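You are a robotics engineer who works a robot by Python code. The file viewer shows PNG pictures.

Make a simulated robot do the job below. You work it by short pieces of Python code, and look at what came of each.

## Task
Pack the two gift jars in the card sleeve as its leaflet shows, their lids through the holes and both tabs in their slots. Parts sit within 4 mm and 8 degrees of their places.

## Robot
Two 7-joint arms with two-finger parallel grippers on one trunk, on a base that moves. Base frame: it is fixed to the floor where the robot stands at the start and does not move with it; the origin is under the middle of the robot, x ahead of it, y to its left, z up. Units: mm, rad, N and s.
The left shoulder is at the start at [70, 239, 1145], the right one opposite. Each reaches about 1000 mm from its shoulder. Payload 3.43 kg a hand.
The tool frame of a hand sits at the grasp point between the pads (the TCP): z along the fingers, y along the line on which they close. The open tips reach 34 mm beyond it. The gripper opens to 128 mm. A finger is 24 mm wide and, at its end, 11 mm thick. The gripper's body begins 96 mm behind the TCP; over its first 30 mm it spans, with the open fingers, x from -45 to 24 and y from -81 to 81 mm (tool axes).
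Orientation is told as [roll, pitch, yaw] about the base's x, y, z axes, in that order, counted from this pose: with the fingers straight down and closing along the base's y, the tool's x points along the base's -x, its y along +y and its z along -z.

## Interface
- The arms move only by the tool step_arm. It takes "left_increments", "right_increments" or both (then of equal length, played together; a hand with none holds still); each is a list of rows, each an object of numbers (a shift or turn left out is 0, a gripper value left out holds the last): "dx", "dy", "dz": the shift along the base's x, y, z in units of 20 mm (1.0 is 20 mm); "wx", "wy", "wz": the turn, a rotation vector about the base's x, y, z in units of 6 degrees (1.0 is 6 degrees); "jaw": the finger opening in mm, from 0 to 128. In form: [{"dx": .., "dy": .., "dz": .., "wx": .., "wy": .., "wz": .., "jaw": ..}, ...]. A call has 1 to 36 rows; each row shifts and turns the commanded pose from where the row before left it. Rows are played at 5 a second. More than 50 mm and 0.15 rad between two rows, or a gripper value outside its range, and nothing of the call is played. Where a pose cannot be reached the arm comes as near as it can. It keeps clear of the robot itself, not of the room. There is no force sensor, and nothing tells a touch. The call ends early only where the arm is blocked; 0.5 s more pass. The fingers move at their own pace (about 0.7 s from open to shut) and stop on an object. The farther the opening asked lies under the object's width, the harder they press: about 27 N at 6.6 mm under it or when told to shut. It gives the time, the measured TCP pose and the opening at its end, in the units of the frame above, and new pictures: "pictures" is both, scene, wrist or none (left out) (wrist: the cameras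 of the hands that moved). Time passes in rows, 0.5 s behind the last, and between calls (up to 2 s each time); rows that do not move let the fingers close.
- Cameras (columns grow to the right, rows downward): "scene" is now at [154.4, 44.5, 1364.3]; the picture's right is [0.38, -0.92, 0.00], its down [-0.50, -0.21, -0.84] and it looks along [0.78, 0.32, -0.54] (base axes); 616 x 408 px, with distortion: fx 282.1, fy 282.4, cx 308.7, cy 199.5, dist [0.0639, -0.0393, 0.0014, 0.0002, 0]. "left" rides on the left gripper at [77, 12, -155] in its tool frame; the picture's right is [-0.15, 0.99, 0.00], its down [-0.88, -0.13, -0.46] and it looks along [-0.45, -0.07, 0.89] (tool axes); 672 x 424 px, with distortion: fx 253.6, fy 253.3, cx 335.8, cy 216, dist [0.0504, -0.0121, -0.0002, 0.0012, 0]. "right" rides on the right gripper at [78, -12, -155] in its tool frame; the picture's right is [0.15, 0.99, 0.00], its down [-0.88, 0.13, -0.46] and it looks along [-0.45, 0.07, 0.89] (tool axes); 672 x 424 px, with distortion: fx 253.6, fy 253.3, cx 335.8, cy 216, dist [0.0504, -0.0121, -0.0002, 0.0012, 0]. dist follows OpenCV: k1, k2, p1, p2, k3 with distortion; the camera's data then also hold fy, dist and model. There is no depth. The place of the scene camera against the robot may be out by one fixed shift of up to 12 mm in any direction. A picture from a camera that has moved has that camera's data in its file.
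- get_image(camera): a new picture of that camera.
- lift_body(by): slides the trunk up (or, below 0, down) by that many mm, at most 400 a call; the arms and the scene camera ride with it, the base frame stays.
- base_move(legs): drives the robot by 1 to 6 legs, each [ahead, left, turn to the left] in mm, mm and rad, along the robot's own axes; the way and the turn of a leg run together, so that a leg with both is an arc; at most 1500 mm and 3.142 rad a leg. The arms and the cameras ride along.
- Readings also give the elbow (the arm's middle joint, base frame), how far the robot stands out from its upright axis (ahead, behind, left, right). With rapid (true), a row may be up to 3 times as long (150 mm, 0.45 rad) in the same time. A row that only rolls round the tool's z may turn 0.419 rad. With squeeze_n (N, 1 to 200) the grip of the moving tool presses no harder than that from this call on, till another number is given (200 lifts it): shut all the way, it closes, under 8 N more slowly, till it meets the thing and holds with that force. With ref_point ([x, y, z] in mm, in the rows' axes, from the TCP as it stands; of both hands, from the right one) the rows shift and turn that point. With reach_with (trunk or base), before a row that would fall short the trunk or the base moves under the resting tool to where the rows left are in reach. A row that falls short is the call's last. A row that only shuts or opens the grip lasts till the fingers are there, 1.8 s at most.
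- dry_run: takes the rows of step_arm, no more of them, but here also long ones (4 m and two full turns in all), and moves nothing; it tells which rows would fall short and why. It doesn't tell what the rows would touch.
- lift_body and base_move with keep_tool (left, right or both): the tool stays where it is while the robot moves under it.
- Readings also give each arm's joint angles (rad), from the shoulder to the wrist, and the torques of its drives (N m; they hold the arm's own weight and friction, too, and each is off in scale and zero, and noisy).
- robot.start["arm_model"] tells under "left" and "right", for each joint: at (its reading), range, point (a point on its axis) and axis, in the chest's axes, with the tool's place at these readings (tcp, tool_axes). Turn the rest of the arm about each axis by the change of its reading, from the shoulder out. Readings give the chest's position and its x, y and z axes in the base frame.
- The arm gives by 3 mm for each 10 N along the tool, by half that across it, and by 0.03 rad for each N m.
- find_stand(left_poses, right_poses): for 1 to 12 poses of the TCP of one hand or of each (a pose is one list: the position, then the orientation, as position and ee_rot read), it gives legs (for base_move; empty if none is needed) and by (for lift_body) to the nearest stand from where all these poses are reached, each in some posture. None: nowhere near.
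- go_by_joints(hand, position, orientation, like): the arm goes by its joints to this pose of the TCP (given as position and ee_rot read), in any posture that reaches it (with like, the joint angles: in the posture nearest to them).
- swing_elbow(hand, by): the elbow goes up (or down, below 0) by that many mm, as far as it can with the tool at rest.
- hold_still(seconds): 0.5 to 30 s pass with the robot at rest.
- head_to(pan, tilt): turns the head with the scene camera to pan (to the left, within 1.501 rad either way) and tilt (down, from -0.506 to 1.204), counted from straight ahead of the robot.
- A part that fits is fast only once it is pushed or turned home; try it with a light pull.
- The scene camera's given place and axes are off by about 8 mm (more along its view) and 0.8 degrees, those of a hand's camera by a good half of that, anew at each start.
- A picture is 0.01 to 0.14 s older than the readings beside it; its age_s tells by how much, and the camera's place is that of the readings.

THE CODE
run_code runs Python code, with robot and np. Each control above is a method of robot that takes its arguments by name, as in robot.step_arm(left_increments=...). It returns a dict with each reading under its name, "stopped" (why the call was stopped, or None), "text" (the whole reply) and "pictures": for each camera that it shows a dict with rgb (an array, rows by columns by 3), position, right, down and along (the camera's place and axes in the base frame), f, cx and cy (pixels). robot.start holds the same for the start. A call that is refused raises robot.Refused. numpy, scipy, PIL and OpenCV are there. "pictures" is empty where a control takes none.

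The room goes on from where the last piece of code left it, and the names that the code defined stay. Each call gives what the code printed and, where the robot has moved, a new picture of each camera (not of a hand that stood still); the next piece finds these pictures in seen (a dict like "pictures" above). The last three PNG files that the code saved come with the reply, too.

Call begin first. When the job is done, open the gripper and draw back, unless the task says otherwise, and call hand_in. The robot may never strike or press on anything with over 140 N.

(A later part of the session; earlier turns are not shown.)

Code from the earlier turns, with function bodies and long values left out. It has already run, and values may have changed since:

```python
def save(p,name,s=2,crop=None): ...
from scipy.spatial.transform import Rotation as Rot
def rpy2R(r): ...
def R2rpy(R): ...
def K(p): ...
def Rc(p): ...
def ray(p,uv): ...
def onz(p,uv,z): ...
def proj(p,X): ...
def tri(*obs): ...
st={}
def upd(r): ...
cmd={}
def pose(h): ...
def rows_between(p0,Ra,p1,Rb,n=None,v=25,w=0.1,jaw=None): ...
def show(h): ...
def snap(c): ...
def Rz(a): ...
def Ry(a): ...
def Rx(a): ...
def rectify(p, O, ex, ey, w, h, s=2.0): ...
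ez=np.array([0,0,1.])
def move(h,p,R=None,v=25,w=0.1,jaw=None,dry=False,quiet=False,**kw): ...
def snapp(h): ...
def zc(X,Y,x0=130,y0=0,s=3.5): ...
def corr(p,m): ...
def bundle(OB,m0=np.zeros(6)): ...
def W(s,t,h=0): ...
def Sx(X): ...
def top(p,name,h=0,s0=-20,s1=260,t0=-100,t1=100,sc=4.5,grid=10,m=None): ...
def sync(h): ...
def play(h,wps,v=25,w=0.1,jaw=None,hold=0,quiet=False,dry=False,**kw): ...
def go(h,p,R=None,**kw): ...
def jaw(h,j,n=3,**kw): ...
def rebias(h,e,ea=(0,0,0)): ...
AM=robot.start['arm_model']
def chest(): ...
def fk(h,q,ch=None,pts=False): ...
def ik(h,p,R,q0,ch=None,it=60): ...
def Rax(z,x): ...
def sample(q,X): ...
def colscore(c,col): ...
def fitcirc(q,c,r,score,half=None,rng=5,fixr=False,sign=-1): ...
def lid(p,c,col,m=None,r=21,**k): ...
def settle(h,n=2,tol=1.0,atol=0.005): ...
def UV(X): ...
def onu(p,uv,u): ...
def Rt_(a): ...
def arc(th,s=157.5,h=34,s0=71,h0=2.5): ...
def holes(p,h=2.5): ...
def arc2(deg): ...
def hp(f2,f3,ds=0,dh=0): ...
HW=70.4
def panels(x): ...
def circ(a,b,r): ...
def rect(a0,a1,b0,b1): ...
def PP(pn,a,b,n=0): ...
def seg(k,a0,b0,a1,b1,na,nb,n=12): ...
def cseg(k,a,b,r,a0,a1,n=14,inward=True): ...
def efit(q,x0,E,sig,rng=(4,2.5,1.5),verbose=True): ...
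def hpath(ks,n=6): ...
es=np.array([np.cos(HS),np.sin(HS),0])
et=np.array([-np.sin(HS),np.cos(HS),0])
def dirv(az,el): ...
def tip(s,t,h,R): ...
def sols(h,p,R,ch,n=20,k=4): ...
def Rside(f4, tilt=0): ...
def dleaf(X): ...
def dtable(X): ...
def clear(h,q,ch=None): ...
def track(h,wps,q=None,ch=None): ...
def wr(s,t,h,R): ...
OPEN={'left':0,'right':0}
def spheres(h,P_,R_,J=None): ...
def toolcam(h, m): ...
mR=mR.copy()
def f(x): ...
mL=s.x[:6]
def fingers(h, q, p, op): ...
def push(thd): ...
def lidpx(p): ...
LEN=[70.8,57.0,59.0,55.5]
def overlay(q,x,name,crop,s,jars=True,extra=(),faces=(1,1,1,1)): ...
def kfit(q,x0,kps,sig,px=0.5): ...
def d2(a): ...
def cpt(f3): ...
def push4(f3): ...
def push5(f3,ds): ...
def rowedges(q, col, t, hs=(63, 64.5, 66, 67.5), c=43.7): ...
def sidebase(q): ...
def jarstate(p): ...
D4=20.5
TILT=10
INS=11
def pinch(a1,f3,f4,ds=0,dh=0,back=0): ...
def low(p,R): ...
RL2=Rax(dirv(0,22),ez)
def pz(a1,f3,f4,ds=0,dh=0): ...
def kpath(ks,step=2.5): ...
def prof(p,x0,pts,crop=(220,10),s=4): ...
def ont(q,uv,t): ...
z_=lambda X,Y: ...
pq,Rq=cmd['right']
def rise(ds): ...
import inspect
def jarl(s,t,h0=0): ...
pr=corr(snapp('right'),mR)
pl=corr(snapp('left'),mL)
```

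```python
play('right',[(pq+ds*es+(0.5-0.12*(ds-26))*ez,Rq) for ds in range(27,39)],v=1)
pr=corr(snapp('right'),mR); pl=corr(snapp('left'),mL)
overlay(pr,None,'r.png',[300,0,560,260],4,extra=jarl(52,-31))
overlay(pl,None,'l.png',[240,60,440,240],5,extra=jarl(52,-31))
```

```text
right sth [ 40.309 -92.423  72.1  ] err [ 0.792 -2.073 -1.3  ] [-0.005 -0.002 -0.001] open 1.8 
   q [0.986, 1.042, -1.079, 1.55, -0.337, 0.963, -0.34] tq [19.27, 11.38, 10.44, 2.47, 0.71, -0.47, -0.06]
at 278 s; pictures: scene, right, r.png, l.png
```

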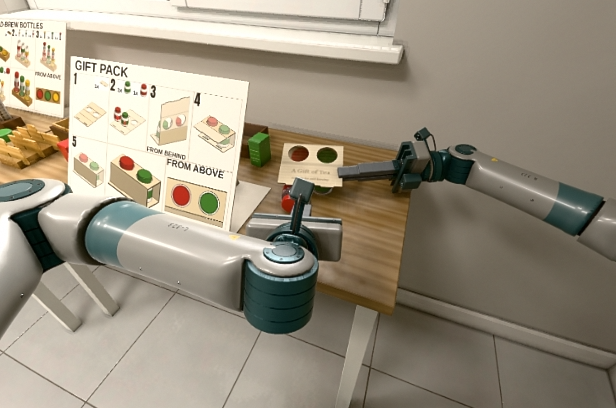

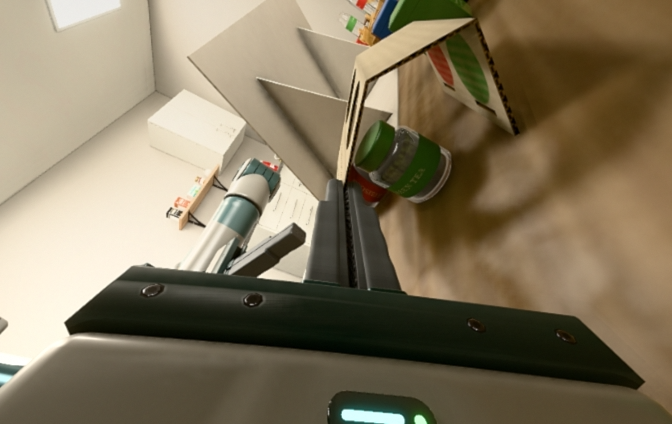

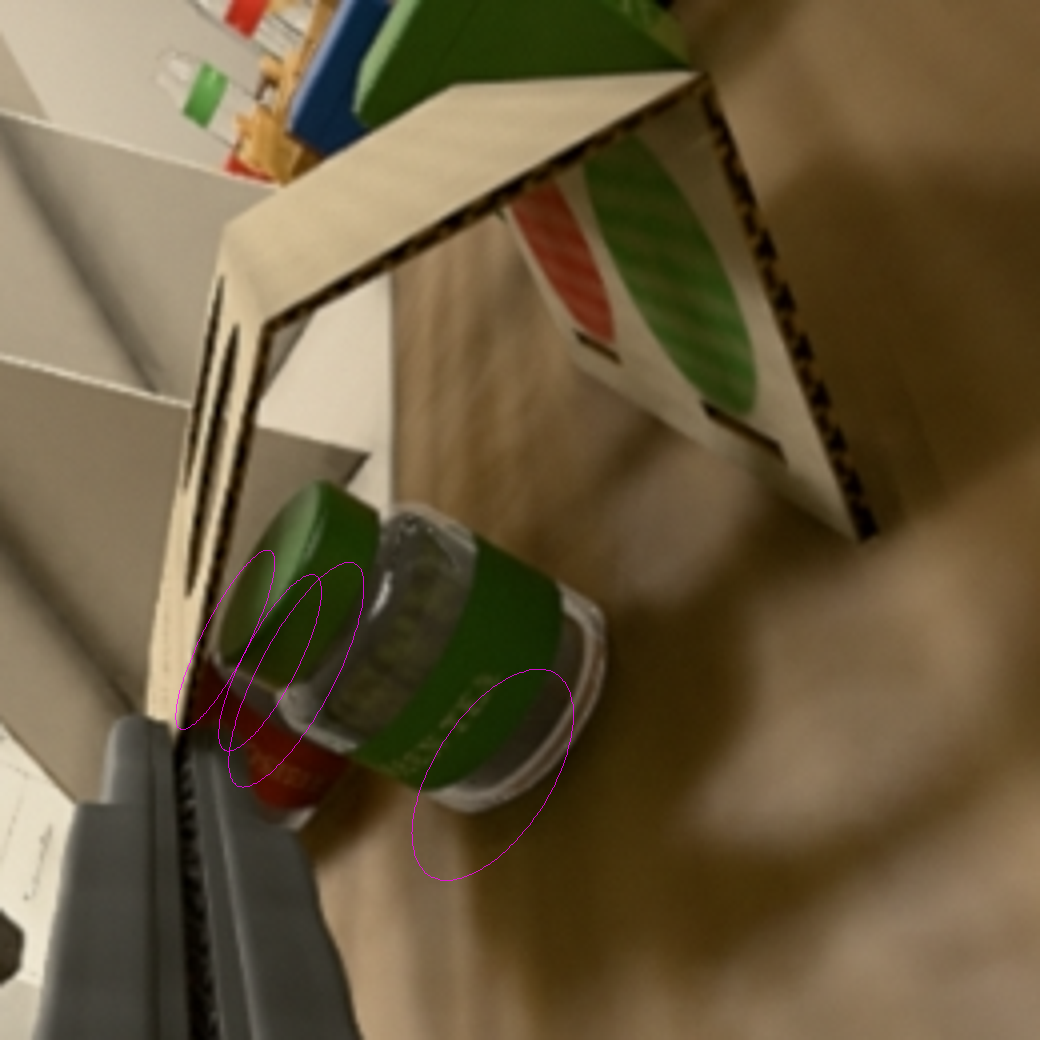

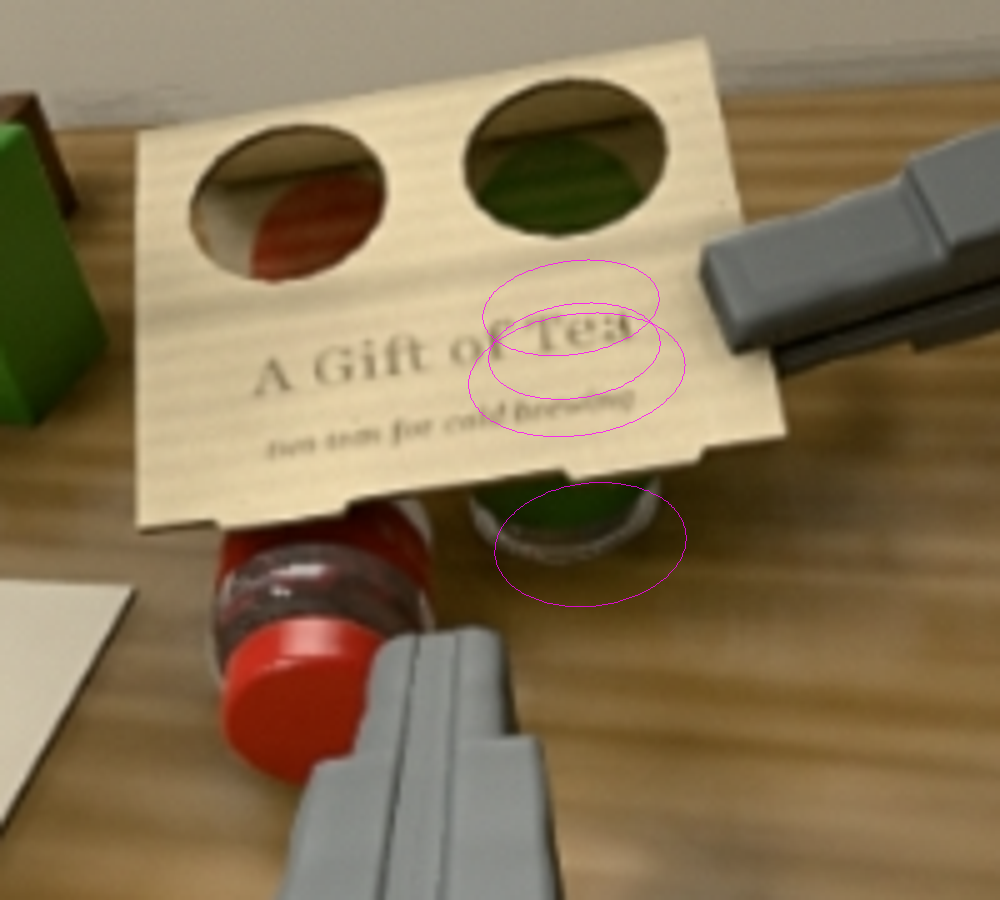

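```python
print(np.array(AM['left']['range']).round(2), np.array(AM['right']['range']).round(2))
def pw(s0,t0,h0,yaw,b,a1,f3,f4):
    """pinch pose from base near-edge s0, centre t0, mid-plane height h0 of crease1"""
    pn=panels([s0+LEN[0],t0,h0,yaw,b,a1,f3,f4]); o,d,e,n=pn[3]
    R=Rax(e*np.cos(np.radians(TILT))+d*np.sin(np.radians(TILT)),-d)
    return o+D4*d+(-HW+INS)*e-33.5*R[:,2],R
p0,R0=cmd['right']
w=[(p0+25*ez+10*es,R0),(p0+45*ez+40*es,R0),pw(120,2,70,0,35,112,164,164),pw(140,2,25,0,0,77,129,129)]
OPEN['right']=3
track('right',w)
for p,R in w: print(Sx(p).round(),low(p,R).round())
print([ (Sx(pw(s,2,1.5,0,0,77,129,129)[0]).round(), low(*pw(s,2,1.5,0,0,77,129,129)).round()) for s in (15,140)])
```

```text
[[-1.15  2.97]
 [-0.4   2.57]
 [-2.57  2.57]
 [ 0.03  2.51]
 [-2.86  2.86]
 [-2.01  2.01]
 [-3.    3.  ]] [[-1.15  2.97]
 [-0.4   2.57]
 [-2.57  2.57]
 [ 0.03  2.51]
 [-2.86  2.86]
 [-2.01  2.01]
 [-3.    3.  ]]
[ 1.05  1.02 -1.08  1.52 -0.35  0.98 -0.29] err 0.000 elbow [-180. -531.  116.] wrist [  87. -323.  113.] leaf/table/wall [206.  -9. 132.]
[ 1.11  0.98 -1.09  1.41 -0.36  1.05 -0.25] err 0.000 elbow [-163. -512.  124.] wrist [ 117. -323.  132.] leaf/table/wall [207.  16. 103.]
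[ 1.19  0.95 -1.19  1.31 -0.19  1.1   0.26] err 0.000 elbow [-151. -499.  136.] wrist [ 138. -323.  132.] leaf/table/wall [212.  33.  75.]
[ 1.27  0.78 -1.29  0.91 -0.04  1.27  0.76] err 0.000 elbow [-115. -433.  139.] wrist [ 203. -323.  106.] leaf/table/wall [219.  37.  21.]
[ 50. -90.  98.] 23.0
[ 80. -90. 118.] 43.0
[ 99. -90. 143.] 56.0
[177. -90. 138.] 35.0
[(array([ 52., -90., 114.]), np.float64(12.0)), (array([177., -90., 114.]), np.float64(12.0))]
at 278 s; pictures: none, as the robot has not moved
```

```python
play('right',w[:3],v=8,w=0.06)
pr=corr(snapp('right'),mR); pl=corr(snapp('left'),mL)
x=[120+LEN[0],2,70,0,35,112,164,164]
overlay(pr,x,'r.png',[290,0,550,260],4,jars=False,faces=(0,0,0,0))
overlay(pl,x,'l.png',[240,20,440,240],5,jars=False,faces=(1,1,-1,-1),extra=jarl(72,-27))
```

```text
OFF -> resync
right sth [100.198 -93.927 143.1  ] err [ 1.579 -3.536 -0.059] [-1.233  1.002 -1.653] open 1.8 
   q [1.19, 0.96, -1.187, 1.314, -0.18, 1.103, 0.262] tq [22.49, 9.03, 10.01, 2.48, 0.96, -0.53, -0.09]
at 282 s; pictures: scene, right, r.png, l.png
```

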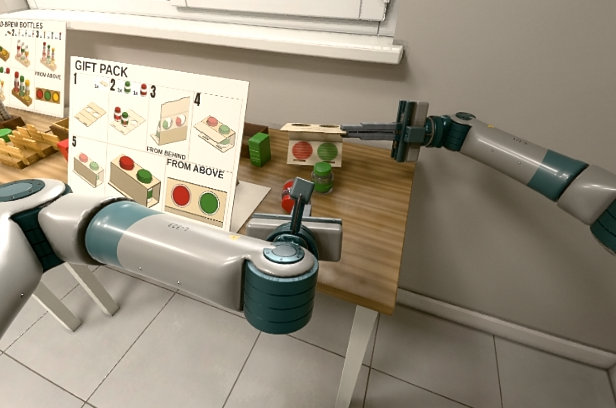

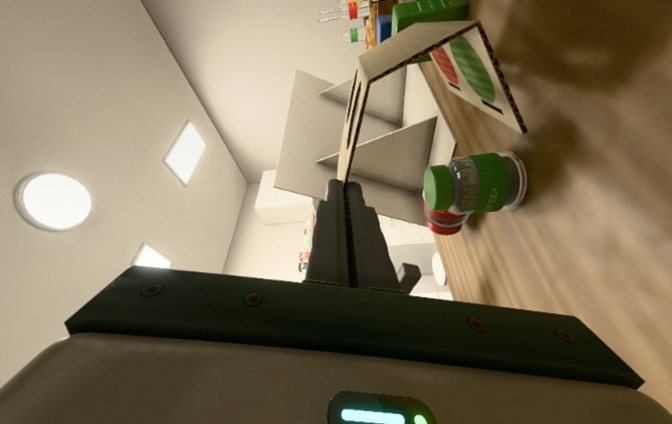

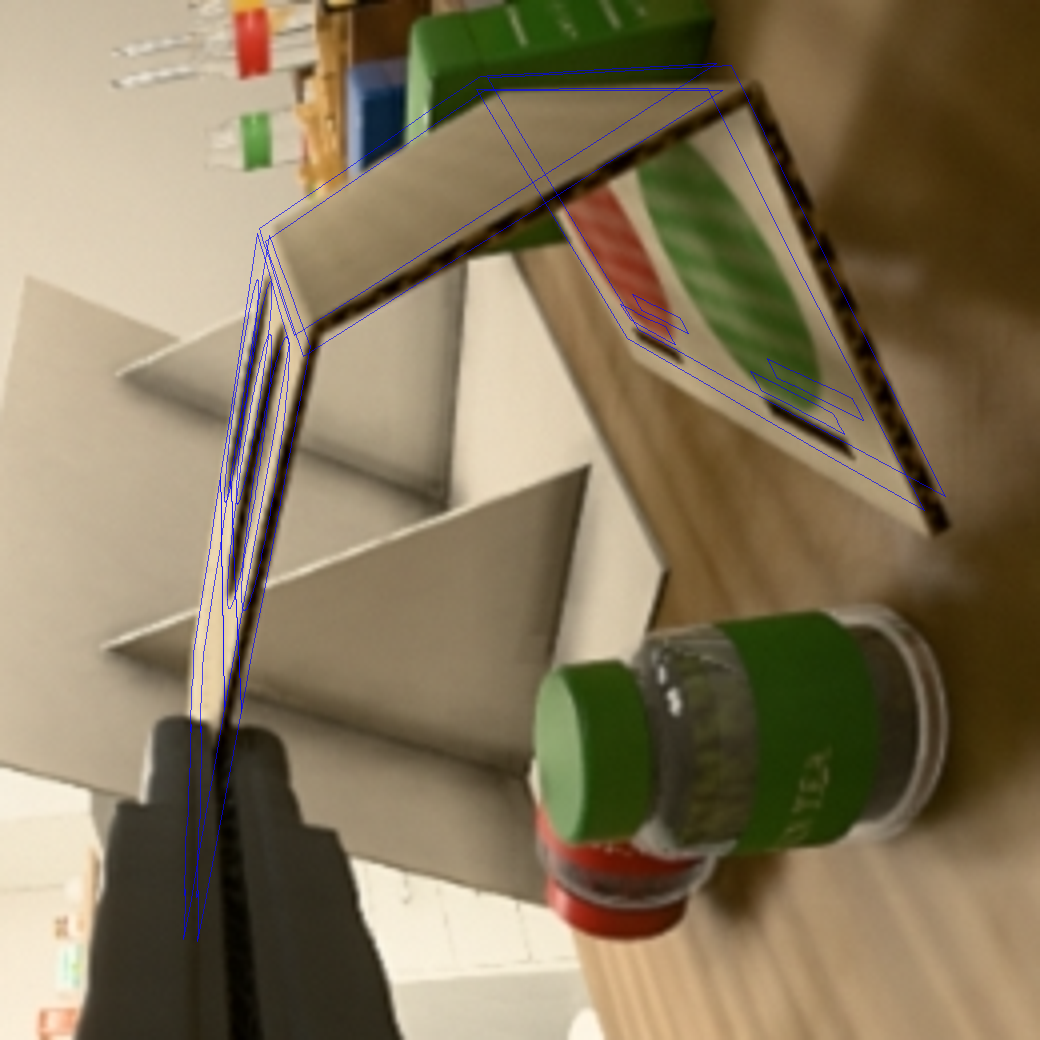

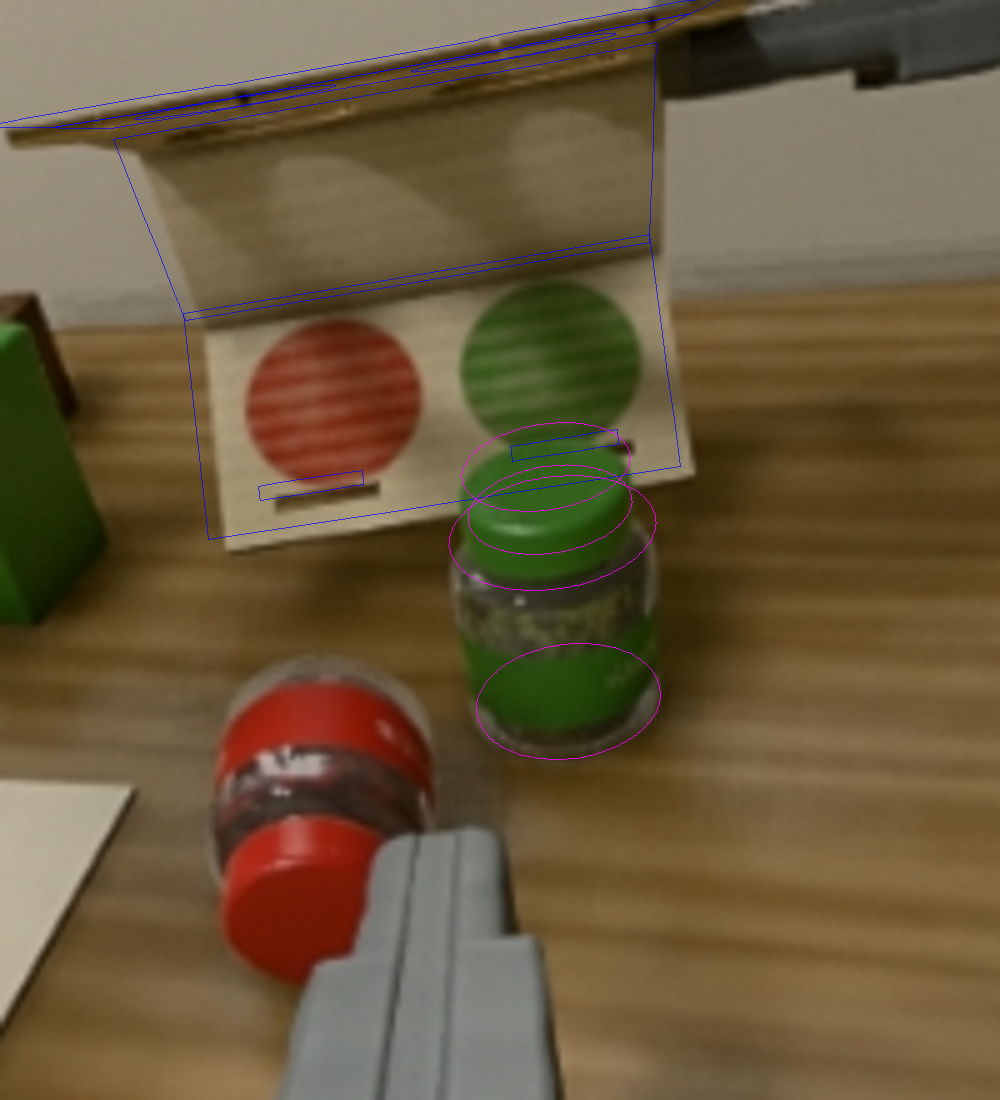

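```python
print({k:v for k,v in st.items() if k.startswith('right')})
Pf,Rf_=fk('right',st['right_joint angles'])
print(Rot.from_matrix(Rf_@w[2][1].T).as_rotvec(), Sx(Pf))
print(w[2][1].round(3)); print(pose('right')[1].round(3))
```

```text
{'right_position': [705.5, 371.9, 904.1], 'right_ee_rot': [-1.617, -0.277, -2.261], 'right_opening': 1.8, 'right_joint angles': [1.19, 0.96, -1.187, 1.314, -0.18, 1.103, 0.262], 'right_joint torques': [22.49, 9.03, 10.01, 2.48, 0.96, -0.53, -0.09], 'right_elbow': [771.9, -99.3, 901.3], "right joints allow a turn about the tool's z of": [3.316, -3.665]}
[-0.  0. -0.] [ 97.39  -97.01  145.298]
[[ 0.613 -0.211 -0.762]
 [ 0.742 -0.177  0.646]
 [-0.271 -0.961  0.048]]
[[-0.262 -0.923  0.282]
 [-0.793  0.372  0.481]
 [-0.549 -0.097 -0.83 ]]
at 282 s; pictures: none, as the robot has not moved
```

```python
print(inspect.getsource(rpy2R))
R0=np.diag([-1.,1.,-1.])
print(Rot.from_matrix(pose('right')[1]@w[2][1].T).as_rotvec(), Rot.from_matrix(pose('left')[1]@cmd['left'][1].T).as_rotvec())
cmd['right']=w[2]
import types
# list of globals used by helpers, so that I do not overwrite them
used=set()
def names(co):
    s=set(co.co_names)
    for c in co.co_consts:
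        if isinstance(c,types.CodeType): s|=names(c)
    return s
for k,f in list(globals().items()):
    if isinstance(f,types.FunctionType) and f.__globals__ is globals(): used|=names(f.__code__)
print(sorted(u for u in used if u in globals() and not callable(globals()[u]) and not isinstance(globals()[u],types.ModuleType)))
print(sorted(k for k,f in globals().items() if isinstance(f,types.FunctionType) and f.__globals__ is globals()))
```

```text
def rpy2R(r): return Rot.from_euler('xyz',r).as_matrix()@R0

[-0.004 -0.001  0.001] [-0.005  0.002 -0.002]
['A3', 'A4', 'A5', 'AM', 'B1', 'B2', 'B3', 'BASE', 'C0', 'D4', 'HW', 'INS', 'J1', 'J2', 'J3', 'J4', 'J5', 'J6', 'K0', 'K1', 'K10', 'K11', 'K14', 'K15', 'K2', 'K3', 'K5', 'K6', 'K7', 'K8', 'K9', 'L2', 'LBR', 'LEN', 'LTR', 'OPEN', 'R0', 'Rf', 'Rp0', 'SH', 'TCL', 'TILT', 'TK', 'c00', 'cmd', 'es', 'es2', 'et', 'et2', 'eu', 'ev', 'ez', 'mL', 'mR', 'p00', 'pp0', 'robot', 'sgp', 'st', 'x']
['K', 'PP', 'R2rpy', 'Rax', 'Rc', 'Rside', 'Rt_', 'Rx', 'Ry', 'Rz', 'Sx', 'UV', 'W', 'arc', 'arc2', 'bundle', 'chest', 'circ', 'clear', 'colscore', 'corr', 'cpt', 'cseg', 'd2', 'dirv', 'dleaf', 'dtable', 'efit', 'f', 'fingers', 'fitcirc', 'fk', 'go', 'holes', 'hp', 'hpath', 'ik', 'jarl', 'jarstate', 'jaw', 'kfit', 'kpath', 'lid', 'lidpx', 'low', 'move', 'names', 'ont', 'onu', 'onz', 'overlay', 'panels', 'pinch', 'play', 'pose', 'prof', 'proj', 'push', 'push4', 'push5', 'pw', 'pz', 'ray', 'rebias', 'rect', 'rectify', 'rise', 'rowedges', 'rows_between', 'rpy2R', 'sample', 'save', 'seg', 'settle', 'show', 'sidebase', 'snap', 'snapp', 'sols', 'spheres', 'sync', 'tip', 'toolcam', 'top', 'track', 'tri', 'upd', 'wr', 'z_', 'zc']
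at 282 s; pictures: none, as the robot has not moved
```

```python
def lying(s,t,yaw):
    a=-(np.cos(np.radians(yaw))*es+np.sin(np.radians(yaw))*et); b=np.cross(ez,a); c0=W(s,t,26); out=[]
    an=np.linspace(0,2*np.pi,37)
    for r_,l in ((26,3),(26,48),(20.3,57),(20.3,68)):
        out.append([c0+(l-34)*a+r_*(np.cos(u)*b+np.sin(u)*ez) for u in an])
    return out
overlay(pl,None,'l.png',[260,130,350,230],10,extra=lying(12,39,0))
overlay(pr,None,'r.png',[400,140,540,250],7,extra=lying(12,39,0)+jarl(70,-23))
OPEN['left']=75
Rg=Rax(dirv(0,68),-es)
Rm=Rax(dirv(0,45),-et)
print('single'); 
for Rmid in (Rax(dirv(0,45),-et),):
    track('left',[(W(-70,-30,130),Rax(dirv(0,45),ez)),(W(-60,-30,130),Rmid),(W(-30,-10,130),Rg),(W(-25,39,110),Rg),(W(5,39,42),Rg),(W(-10,39,90),Rg),(W(-40,-40,110),Rg),(W(-50,-60,110),Rmid),(W(-70,-100,110),RL2),(W(-90,-150,40),RL2)])
print('two')
track('left',[(W(-60,39,60),RL2),(W(5,39,33),RL2),(W(-10,30,80),RL2),(W(-80,-100,100),RL2),(W(-80,-100,100),Rax(dirv(0,67),es)),(W(-80,-130,50),Rax(dirv(0,112),es))])
```

```text
single
[ 1.51  0.01 -1.32  2.    0.8  -1.81 -1.69] err 0.000 elbow [-240.  297.  211.] wrist [-237.  -30.  297.] leaf/table/wall [ 87.  96. 371.]
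[ 1.91  0.04 -1.7   1.97  1.04 -1.39 -2.98] err 0.000 elbow [-263.  299.  368.] wrist [-227.  -30.  297.] leaf/table/wall [108. 137. 342.]
[ 2.51 -0.31 -2.47  1.61 -0.58  0.57 -2.34] err 0.214 elbow [-363.  124.  541.] wrist [-118.  -10.  349.] leaf/table/wall [ 61. 143. 304.]
[ 2.48 -0.25 -2.54  1.66 -0.62  0.5  -2.37] err 0.000 elbow [-354.  153.  537.] wrist [-113.   39.  329.] leaf/table/wall [ 22. 187. 306.]
[ 2.3  -0.26 -2.55  1.57 -0.85  0.48 -2.21] err 0.000 elbow [-306.  164.  482.] wrist [-83.  39. 261.] leaf/table/wall [ -5. 119. 310.]
[ 2.38 -0.21 -2.49  1.62 -0.82  0.55 -2.24] err 0.000 elbow [-330.  177.  513.] wrist [-98.  39. 309.] leaf/table/wall [ -6. 125. 313.]
[ 2.47 -0.32 -2.39  1.61 -0.76  0.59 -2.14] err 0.000 elbow [-350.  121.  527.] wrist [-128.  -40.  329.] leaf/table/wall [ 14. 170. 301.]
[ 2.55 -0.38 -2.34  1.9   1.21 -0.54 -2.47] err 0.377 elbow [-372.   87.  540.] wrist [-217.  -59.  278.] leaf/table/wall [ 94. 118. 300.]
[ 2.06 -0.27 -2.01  2.04  0.67 -1.49 -0.86] err 0.000 elbow [-263.  165.  407.] wrist [-289. -100.  198.] leaf/table/wall [151. 106. 335.]
[ 1.81 -0.38 -2.    1.94  0.55 -1.66 -0.91] err 0.002 elbow [-235.  128.  307.] wrist [-309. -150.  128.] leaf/table/wall [162.  36. 353.]
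two
[ 1.4   0.22 -1.66  2.21  0.18 -1.66 -1.53] err 0.000 elbow [-277.  377.  156.] wrist [-279.   39.  148.] leaf/table/wall [ 63.  56. 382.]
[ 1.38  0.21 -1.67  1.99  0.15 -1.47 -1.55] err 0.000 elbow [-276.  370.  147.] wrist [-214.   39.  121.] leaf/table/wall [ 14.  29. 320.]
[ 1.45  0.19 -1.62  2.06  0.24 -1.55 -1.57] err 0.000 elbow [-268.  366.  176.] wrist [-229.   30.  168.] leaf/table/wall [ 16.  35. 321.]
[ 1.44 -0.14 -1.6   2.06  0.27 -1.87 -1.5 ] err 0.000 elbow [-230.  231.  176.] wrist [-299. -100.  188.] leaf/table/wall [ 57.  78. 335.]
[ 1.44 -0.2  -1.2   1.67  1.04 -1.91 -1.8 ] err 0.000 elbow [-227.  208.  188.] wrist [-172. -100.  317.] leaf/table/wall [114. 107. 296.]
[ 1.56 -0.38 -1.38  0.78  1.74 -1.93 -2.19] err 0.121 elbow [-228.  128.  231.] wrist [ 23. -96. 269.] leaf/table/wall [ 79. 126. 183.]
at 282 s; pictures: l.png, r.png
```

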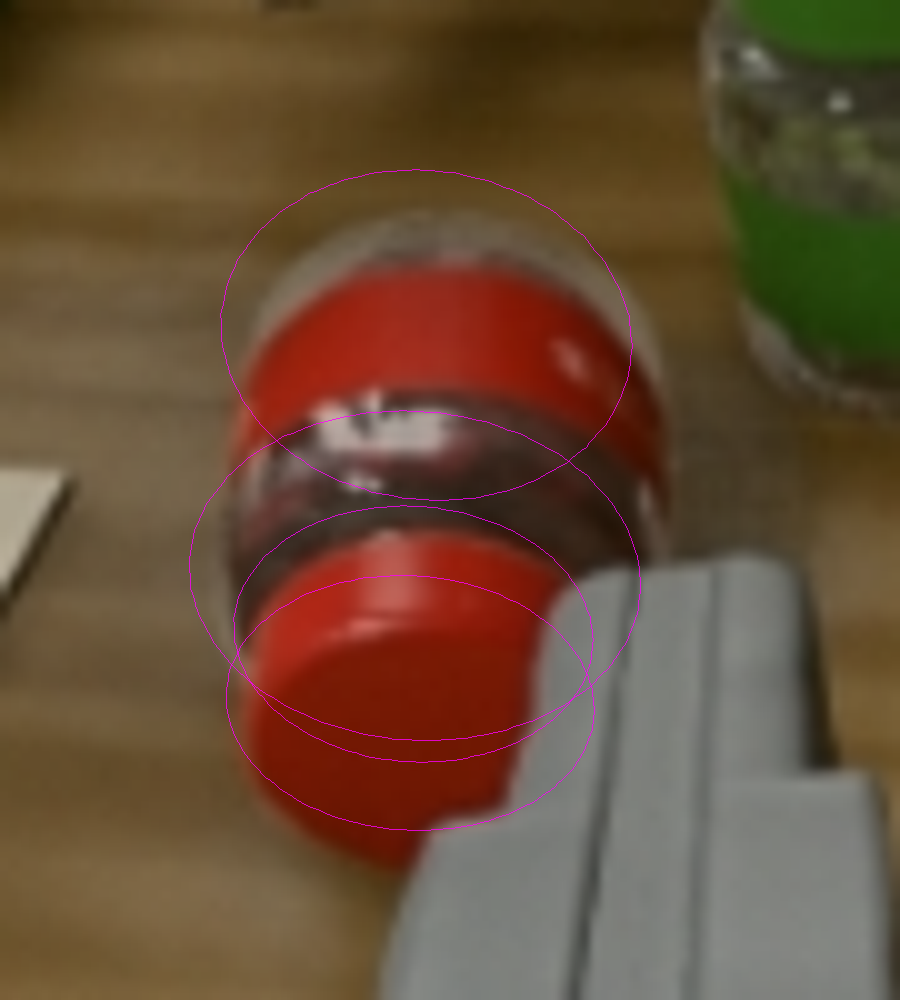

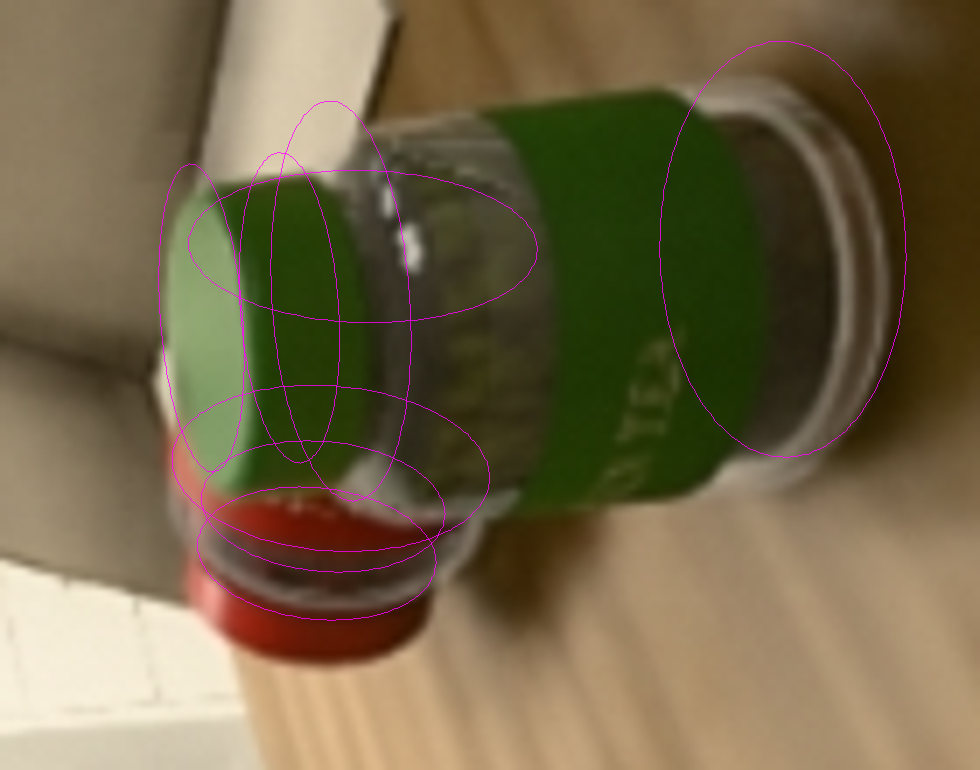

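```python
R45=Rax(dirv(0,45),ez)
def roll(R,a): return R@Rot.from_rotvec([0,0,np.radians(a)]).as_matrix()
print('single 45')
track('left',[(W(-70,-30,130),R45),(W(-70,-30,130),roll(R45,90)),(W(-70,-30,130),roll(R45,180)),(W(-50,37,90),roll(R45,180)),(W(0,37,42),roll(R45,180)),(W(-20,30,90),roll(R45,180)),(W(-70,-30,130),roll(R45,180)),(W(-70,-30,130),roll(R45,90)),(W(-70,-30,130),R45),(W(-80,-140,100),R45),(W(-80,-140,45),R45)])
print('two')
def Rup(az,e): return Rax(dirv(az,e),dirv(az,e-90))
track('left',[(W(-10,30,80),RL2),(W(-80,-60,100),Rup(0,45)),(W(-80,-100,100),Rup(45,80)),(W(-80,-130,100),Rup(90,112)),(W(-80,-130,50),Rup(90,112))])
```

```text
single 45
[ 1.51  0.01 -1.32  2.    0.8  -1.81 -1.69] err 0.000 elbow [-240.  297.  211.] wrist [-237.  -30.  297.] leaf/table/wall [ 87.  96. 371.]
[ 1.87  0.04 -1.67  2.    1.02 -1.45 -2.98] err 0.000 elbow [-260.  302.  356.] wrist [-237.  -30.  297.] leaf/table/wall [108. 137. 351.]
[ 2.86 -0.38 -2.55  2.02  0.38 -0.17 -2.98] err 0.330 elbow [-469.   59.  598.] wrist [-238.    9.  356.] leaf/table/wall [ 87. 138. 348.]
[ 2.68 -0.38 -2.55  2.05  0.25 -0.3  -2.98] err 0.313 elbow [-410.   79.  569.] wrist [-229.   18.  289.] leaf/table/wall [ 92. 157. 370.]
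[ 2.53 -0.38 -2.55  1.9   0.24 -0.29 -2.98] err 0.472 elbow [-363.   95.  534.] wrist [-183.    6.  262.] leaf/table/wall [ 76. 127. 325.]
[ 2.65 -0.38 -2.55  1.95  0.25 -0.23 -2.98] err 0.459 elbow [-401.   82.  562.] wrist [-202.    8.  299.] leaf/table/wall [ 77. 131. 328.]
[ 2.86 -0.38 -2.55  2.02  0.38 -0.17 -2.98] err 0.350 elbow [-469.   59.  598.] wrist [-238.    9.  356.] leaf/table/wall [ 91. 170. 348.]
[ 2.56 -0.27 -2.31  2.    1.18 -0.59 -2.5 ] err 0.300 elbow [-381.  130.  558.] wrist [-237.  -30.  297.] leaf/table/wall [ 87. 137. 348.]
[ 2.3  -0.08 -2.06  2.    1.16 -0.96 -1.14] err 0.000 elbow [-322.  227.  500.] wrist [-237.  -30.  297.] leaf/table/wall [108. 138. 355.]
[ 2.26 -0.33 -1.99  1.84  1.23 -1.03 -1.08] err 0.000 elbow [-303.  124.  471.] wrist [-247. -140.  267.] leaf/table/wall [122. 140. 356.]
[ 2.17 -0.38 -2.06  1.84  1.12 -1.04 -0.98] err 0.000 elbow [-283.  112.  435.] wrist [-247. -140.  212.] leaf/table/wall [204.  85. 356.]
two
[ 1.44  0.19 -1.61  2.06  0.24 -1.55 -1.58] err 0.000 elbow [-269.  366.  172.] wrist [-229.   30.  168.] leaf/table/wall [ 39.  76. 332.]
[ 1.5  -0.04 -1.4   1.99  0.77 -1.8  -1.61] err 0.000 elbow [-234.  272.  206.] wrist [-247.  -60.  267.] leaf/table/wall [ 53.  84. 337.]
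[ 1.53 -0.29 -1.23  1.37  1.29 -1.99 -1.11] err 0.000 elbow [-225.  170.  225.] wrist [-109. -129.  332.] leaf/table/wall [115. 144. 274.]
[ 1.31 -0.21 -0.96  1.43  1.33 -1.81 -0.39] err 0.000 elbow [-234.  202.  142.] wrist [-80. -42. 319.] leaf/table/wall [ 79.  98. 241.]
[ 1.23 -0.19 -1.01  1.45  1.28 -1.76 -0.41] err 0.000 elbow [-243.  208.  110.] wrist [-80. -42. 269.] leaf/table/wall [ 68.  79. 246.]
at 282 s; pictures: none, as the robot has not moved
```

```python
go('left',W(-115,10,85),RL2,v=12)
jaw('left',78,4)
go('left',W(-90,36,66),RL2,v=10)
pl=corr(snapp('left'),mL)
overlay(pl,None,'l.png',[280,130,420,270],7,extra=lying(3,37,0))
```

```text
left sth [-110.634   11.021   83.3  ] err [ 4.366  1.021 -1.7  ] [-0.004  0.001 -0.003] open 0.2 
   q [1.415, 0.124, -1.627, 2.332, 0.223, -1.876, -1.499] tq [21.92, -2.28, 9.31, 2.99, -0.83, -0.23, 0.01]
opening 78.0
left sth [-87.447  35.946  62.1  ] err [ 2.553 -0.054 -3.9  ] [-0.001 -0.    -0.005] open 78.0 
   q [1.401, 0.204, -1.663, 2.29, 0.176, -1.758, -1.51] tq [22.05, -1.17, 9.43, 3.04, -1.12, -0.18, -0.06]
at 286 s; pictures: scene, left, l.png
```

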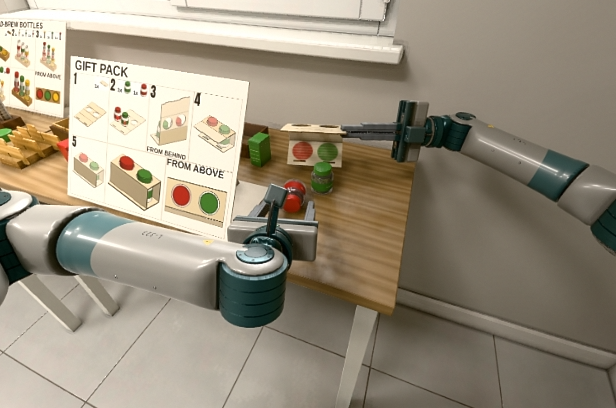

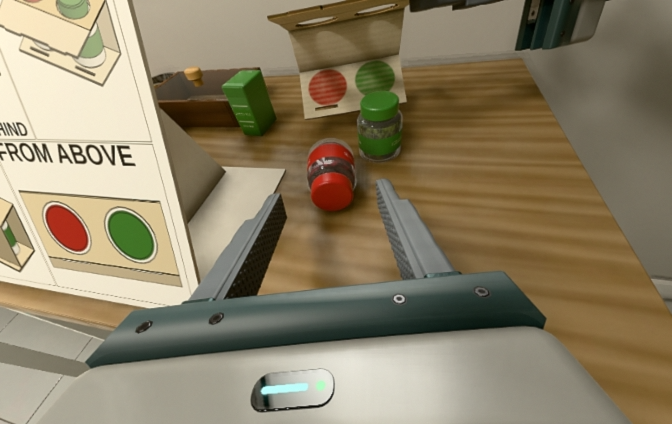

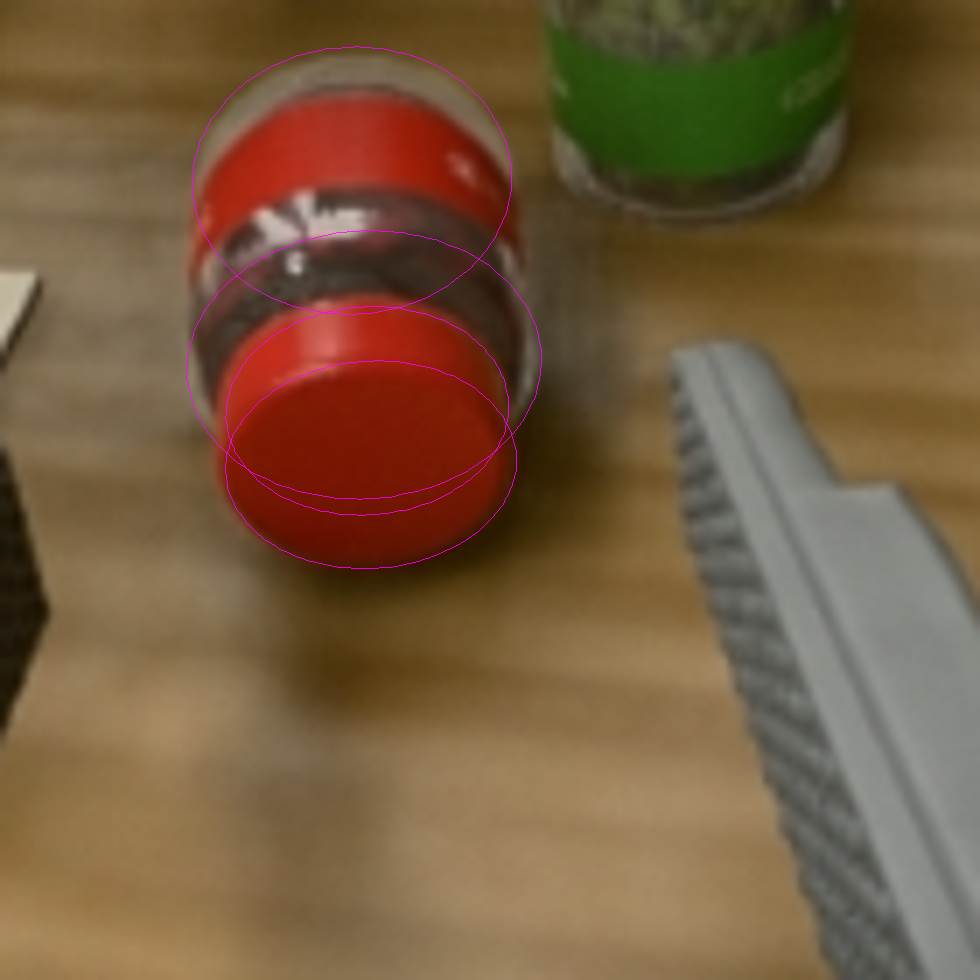

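```python
rebias('left',(3,0.5,-2.3))
go('left',W(-45,38,48),RL2,v=8)
go('left',W(-10,38,35),RL2,v=6)
pl=corr(snapp('left'),mL)
t0_,Rt0,F=fingers('left',pl,None,78); print(Sx(t0_))
overlay(pl,None,'l.png',[250,130,420,290],6,extra=lying(3,38,-1)+F)
pr=corr(snapp('right'),mR); overlay(pr,None,'r.png',[380,140,540,300],6,extra=lying(3,38,-1)+F)
```

```text
left sth [-44.662  37.721  47.7  ] err [ 0.338 -0.279 -0.3  ] [-0.001 -0.    -0.005] open 78.0 
   q [1.395, 0.213, -1.674, 2.159, 0.161, -1.62, -1.531] tq [23.67, -1.98, 10.68, 3.28, -1.07, -0.18, -0.07]
left sth [-9.69  38.751 33.6  ] err [ 0.31   0.751 -1.4  ] [-0.001  0.    -0.003] open 78.0 
   q [1.384, 0.204, -1.681, 2.044, 0.148, -1.515, -1.543] tq [24.28, -2.1, 11.27, 2.51, -1.07, -0.11, -0.02]
[-7.892 38.456 33.613]
at 289 s; pictures: scene, left, l.png, r.png
```

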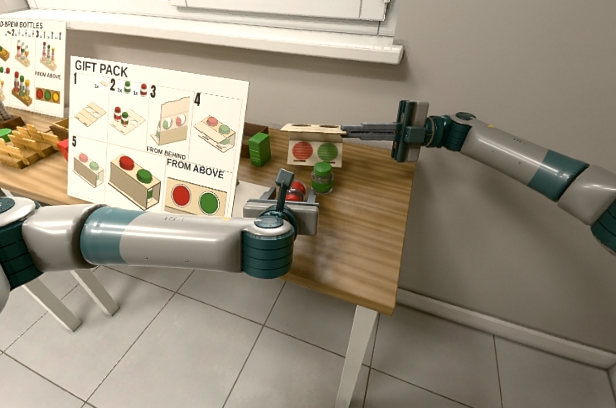

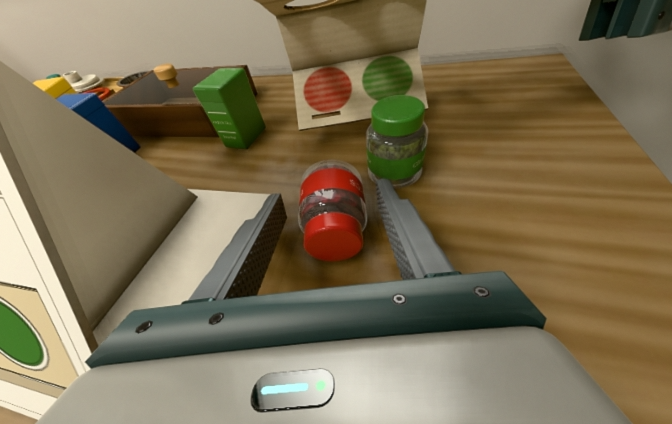

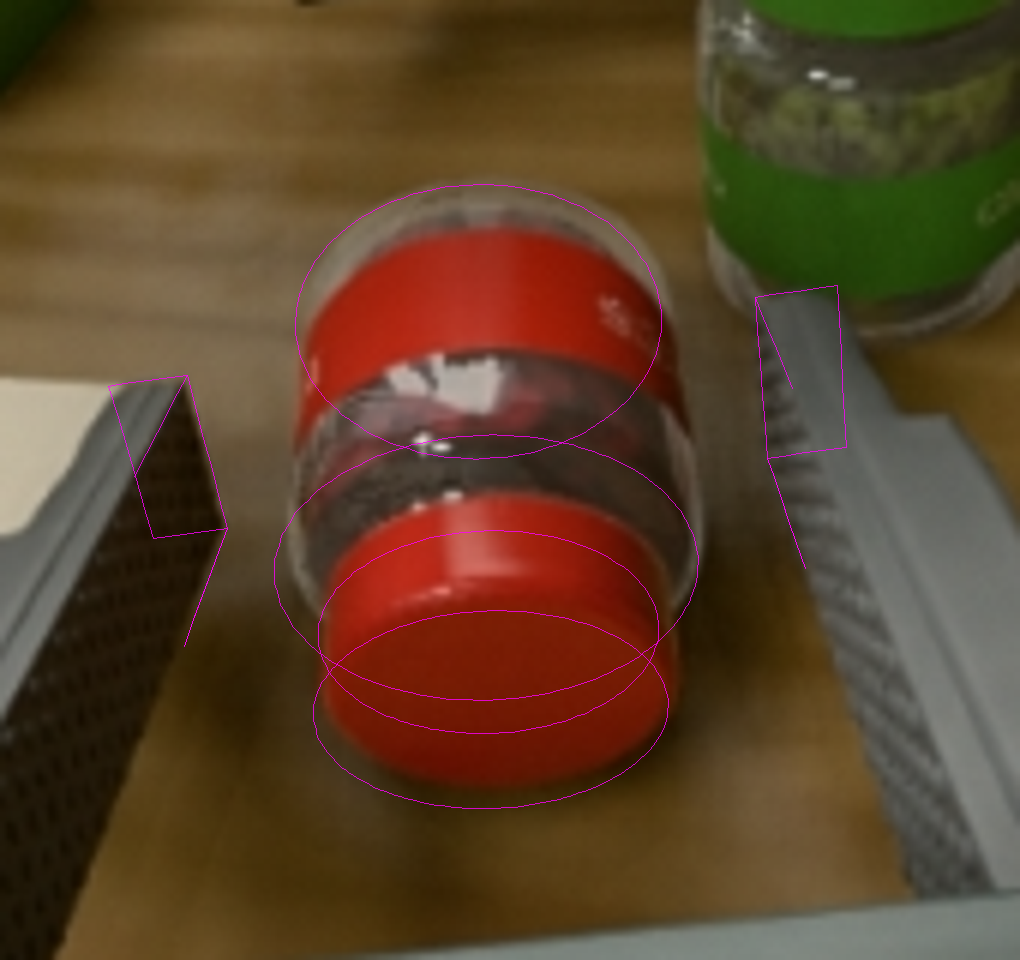

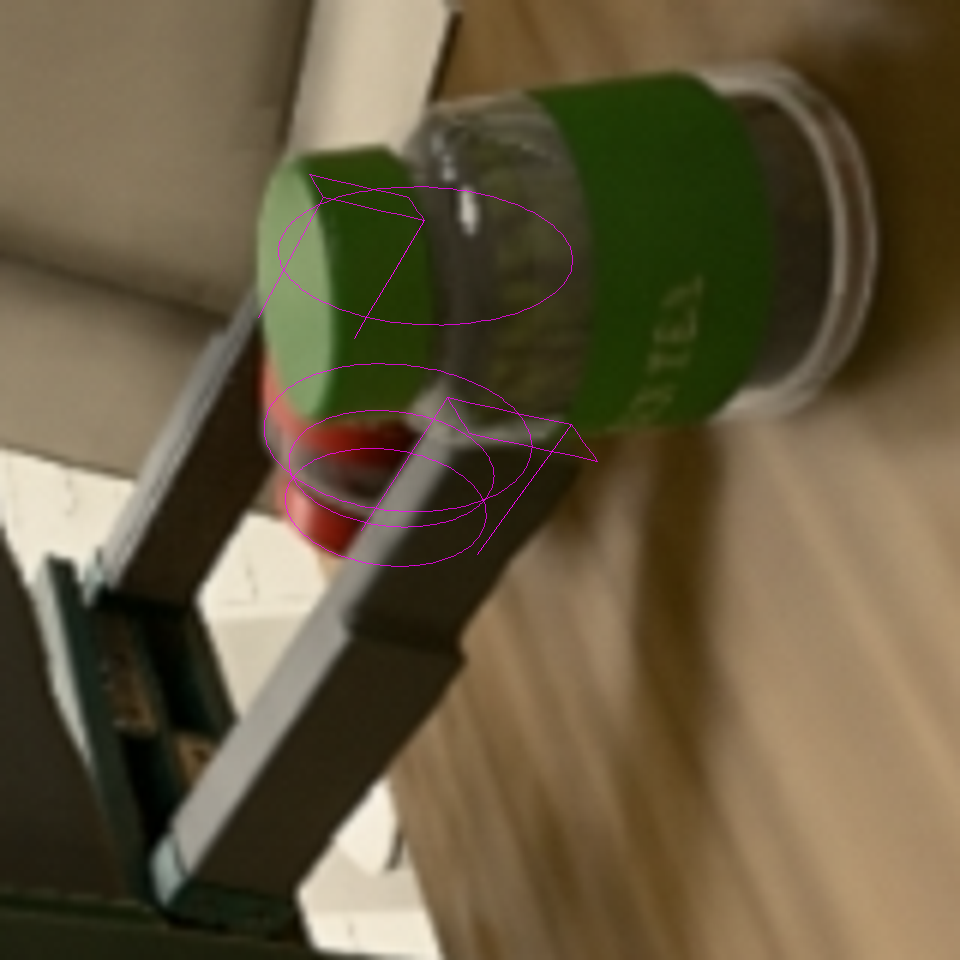

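```python
go('left',W(-7,37.3,34),RL2,v=4,quiet=True)
jaw('left',60,3)
jaw('left',0,8,squeeze_n=20)
pa=corr(snapp('left'),mL)
go('left',W(-14,33,60),RL2,v=6)
pl=corr(snapp('left'),mL)
save(pa,'a.png',5,[250,130,420,290]); save(pl,'l.png',5,[250,130,420,290])
```

```text
opening 60.1
opening 50.4
left sth [-14.018  32.984  60.7  ] err [-0.018 -0.016  0.7  ] [-0.001  0.004 -0.003] open 50.4 
   q [1.421, 0.194, -1.644, 2.07, 0.206, -1.55, -1.559] tq [26.0, -2.14, 10.77, 3.05, -1.21, -0.31, 0.03]
at 295 s; pictures: scene, left, a.png, l.png
```

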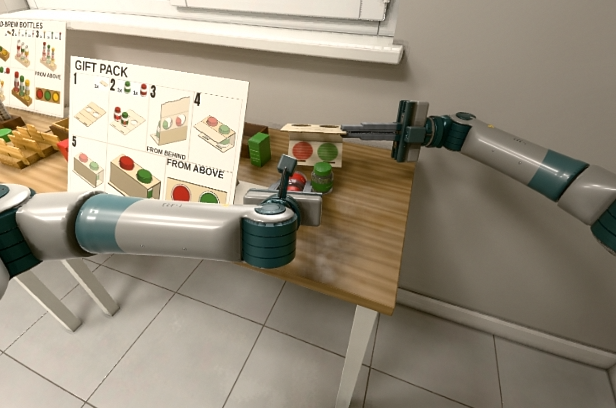

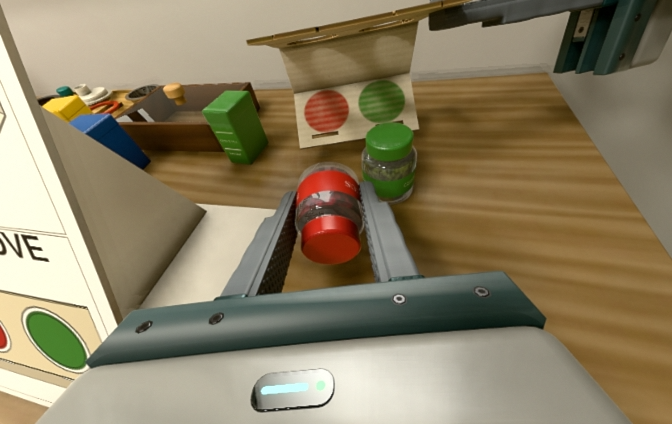

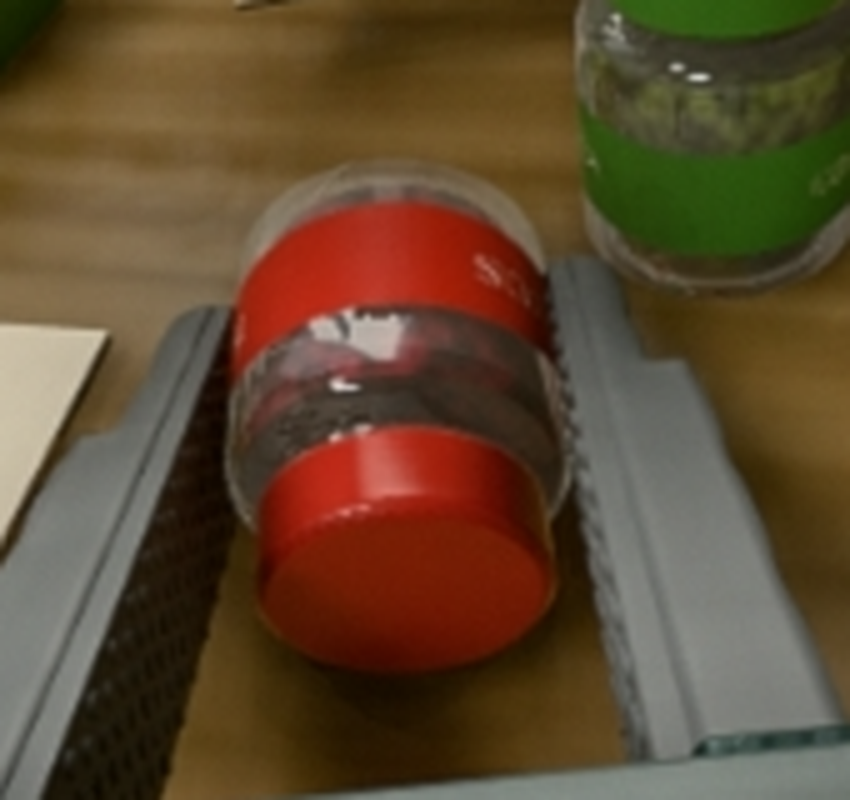

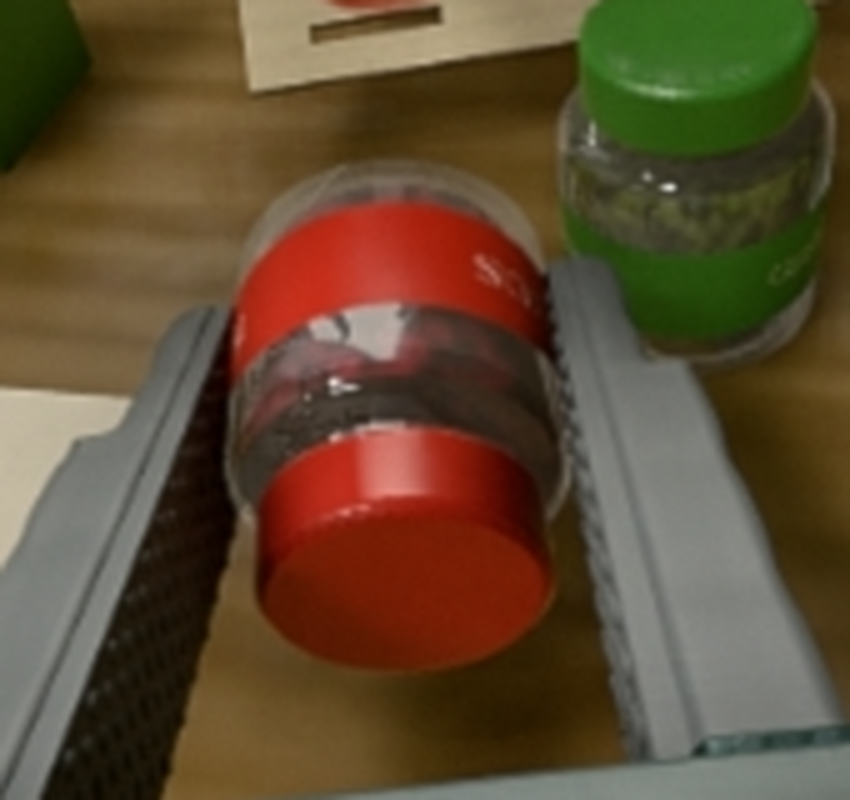

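```python
wp=[(W(-50,10,95),RL2),(W(-80,-60,105),Rup(0,45)),(W(-80,-100,105),Rup(45,80)),(W(-70,-127,80),Rup(90,112))]
OPEN['left']=52
track('left',wp); play('left',wp,dry=True,v=20,w=0.12)
```

```text
[ 1.46  0.14 -1.6   2.16  0.26 -1.69 -1.54] err 0.000 elbow [-259.  348.  180.] wrist [-269.   10.  183.] leaf/table/wall [ 44.  62. 344.]
[ 1.5  -0.05 -1.38  2.    0.77 -1.81 -1.62] err 0.000 elbow [-233.  271.  204.] wrist [-247.  -60.  272.] leaf/table/wall [ 94.  98. 369.]
[ 1.55 -0.29 -1.23  1.37  1.3  -1.99 -1.11] err 0.000 elbow [-224.  170.  230.] wrist [-109. -129.  337.] leaf/table/wall [117. 145. 274.]
[ 1.3  -0.2  -0.98  1.41  1.32 -1.78 -0.42] err 0.000 elbow [-235.  206.  134.] wrist [-70. -39. 299.] leaf/table/wall [ 71.  93. 235.]
every row is in reach
at 295 s; pictures: scene
```

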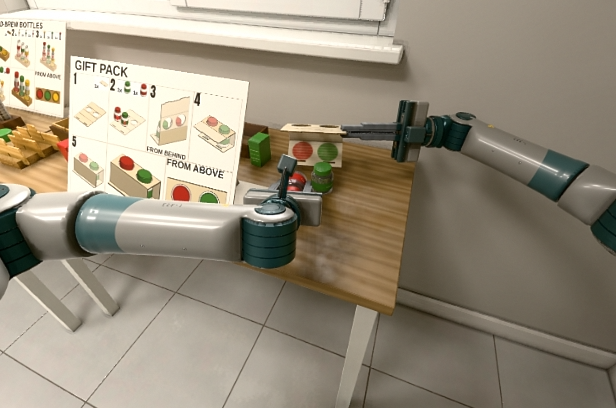

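```python
play('left',wp[:2],v=18,w=0.09)
play('left',wp[2:],v=15,w=0.09)
pl=corr(snapp('left'),mL); save(pl,'l.png',5,[250,130,420,290])
```

```text
left sth [-78.827 -58.202 104.   ] err [ 1.173  1.798 -1.   ] [-0.005  0.004  0.004] open 50.4 
   q [1.522, -0.044, -1.428, 1.995, 0.791, -1.777, -1.576] tq [24.97, -1.98, 10.82, 1.19, -0.87, -0.09, 0.01]
left sth [ -70.162 -125.731   78.9  ] err [-0.162  1.269 -1.1  ] [-0.    -0.001 -0.001] open 50.4 
   q [1.504, -0.099, -1.311, 1.421, 1.606, -1.466, -0.387] tq [27.23, -1.42, 11.66, 3.02, 0.26, 0.37, 0.12]
at 302 s; pictures: scene, left, l.png
```

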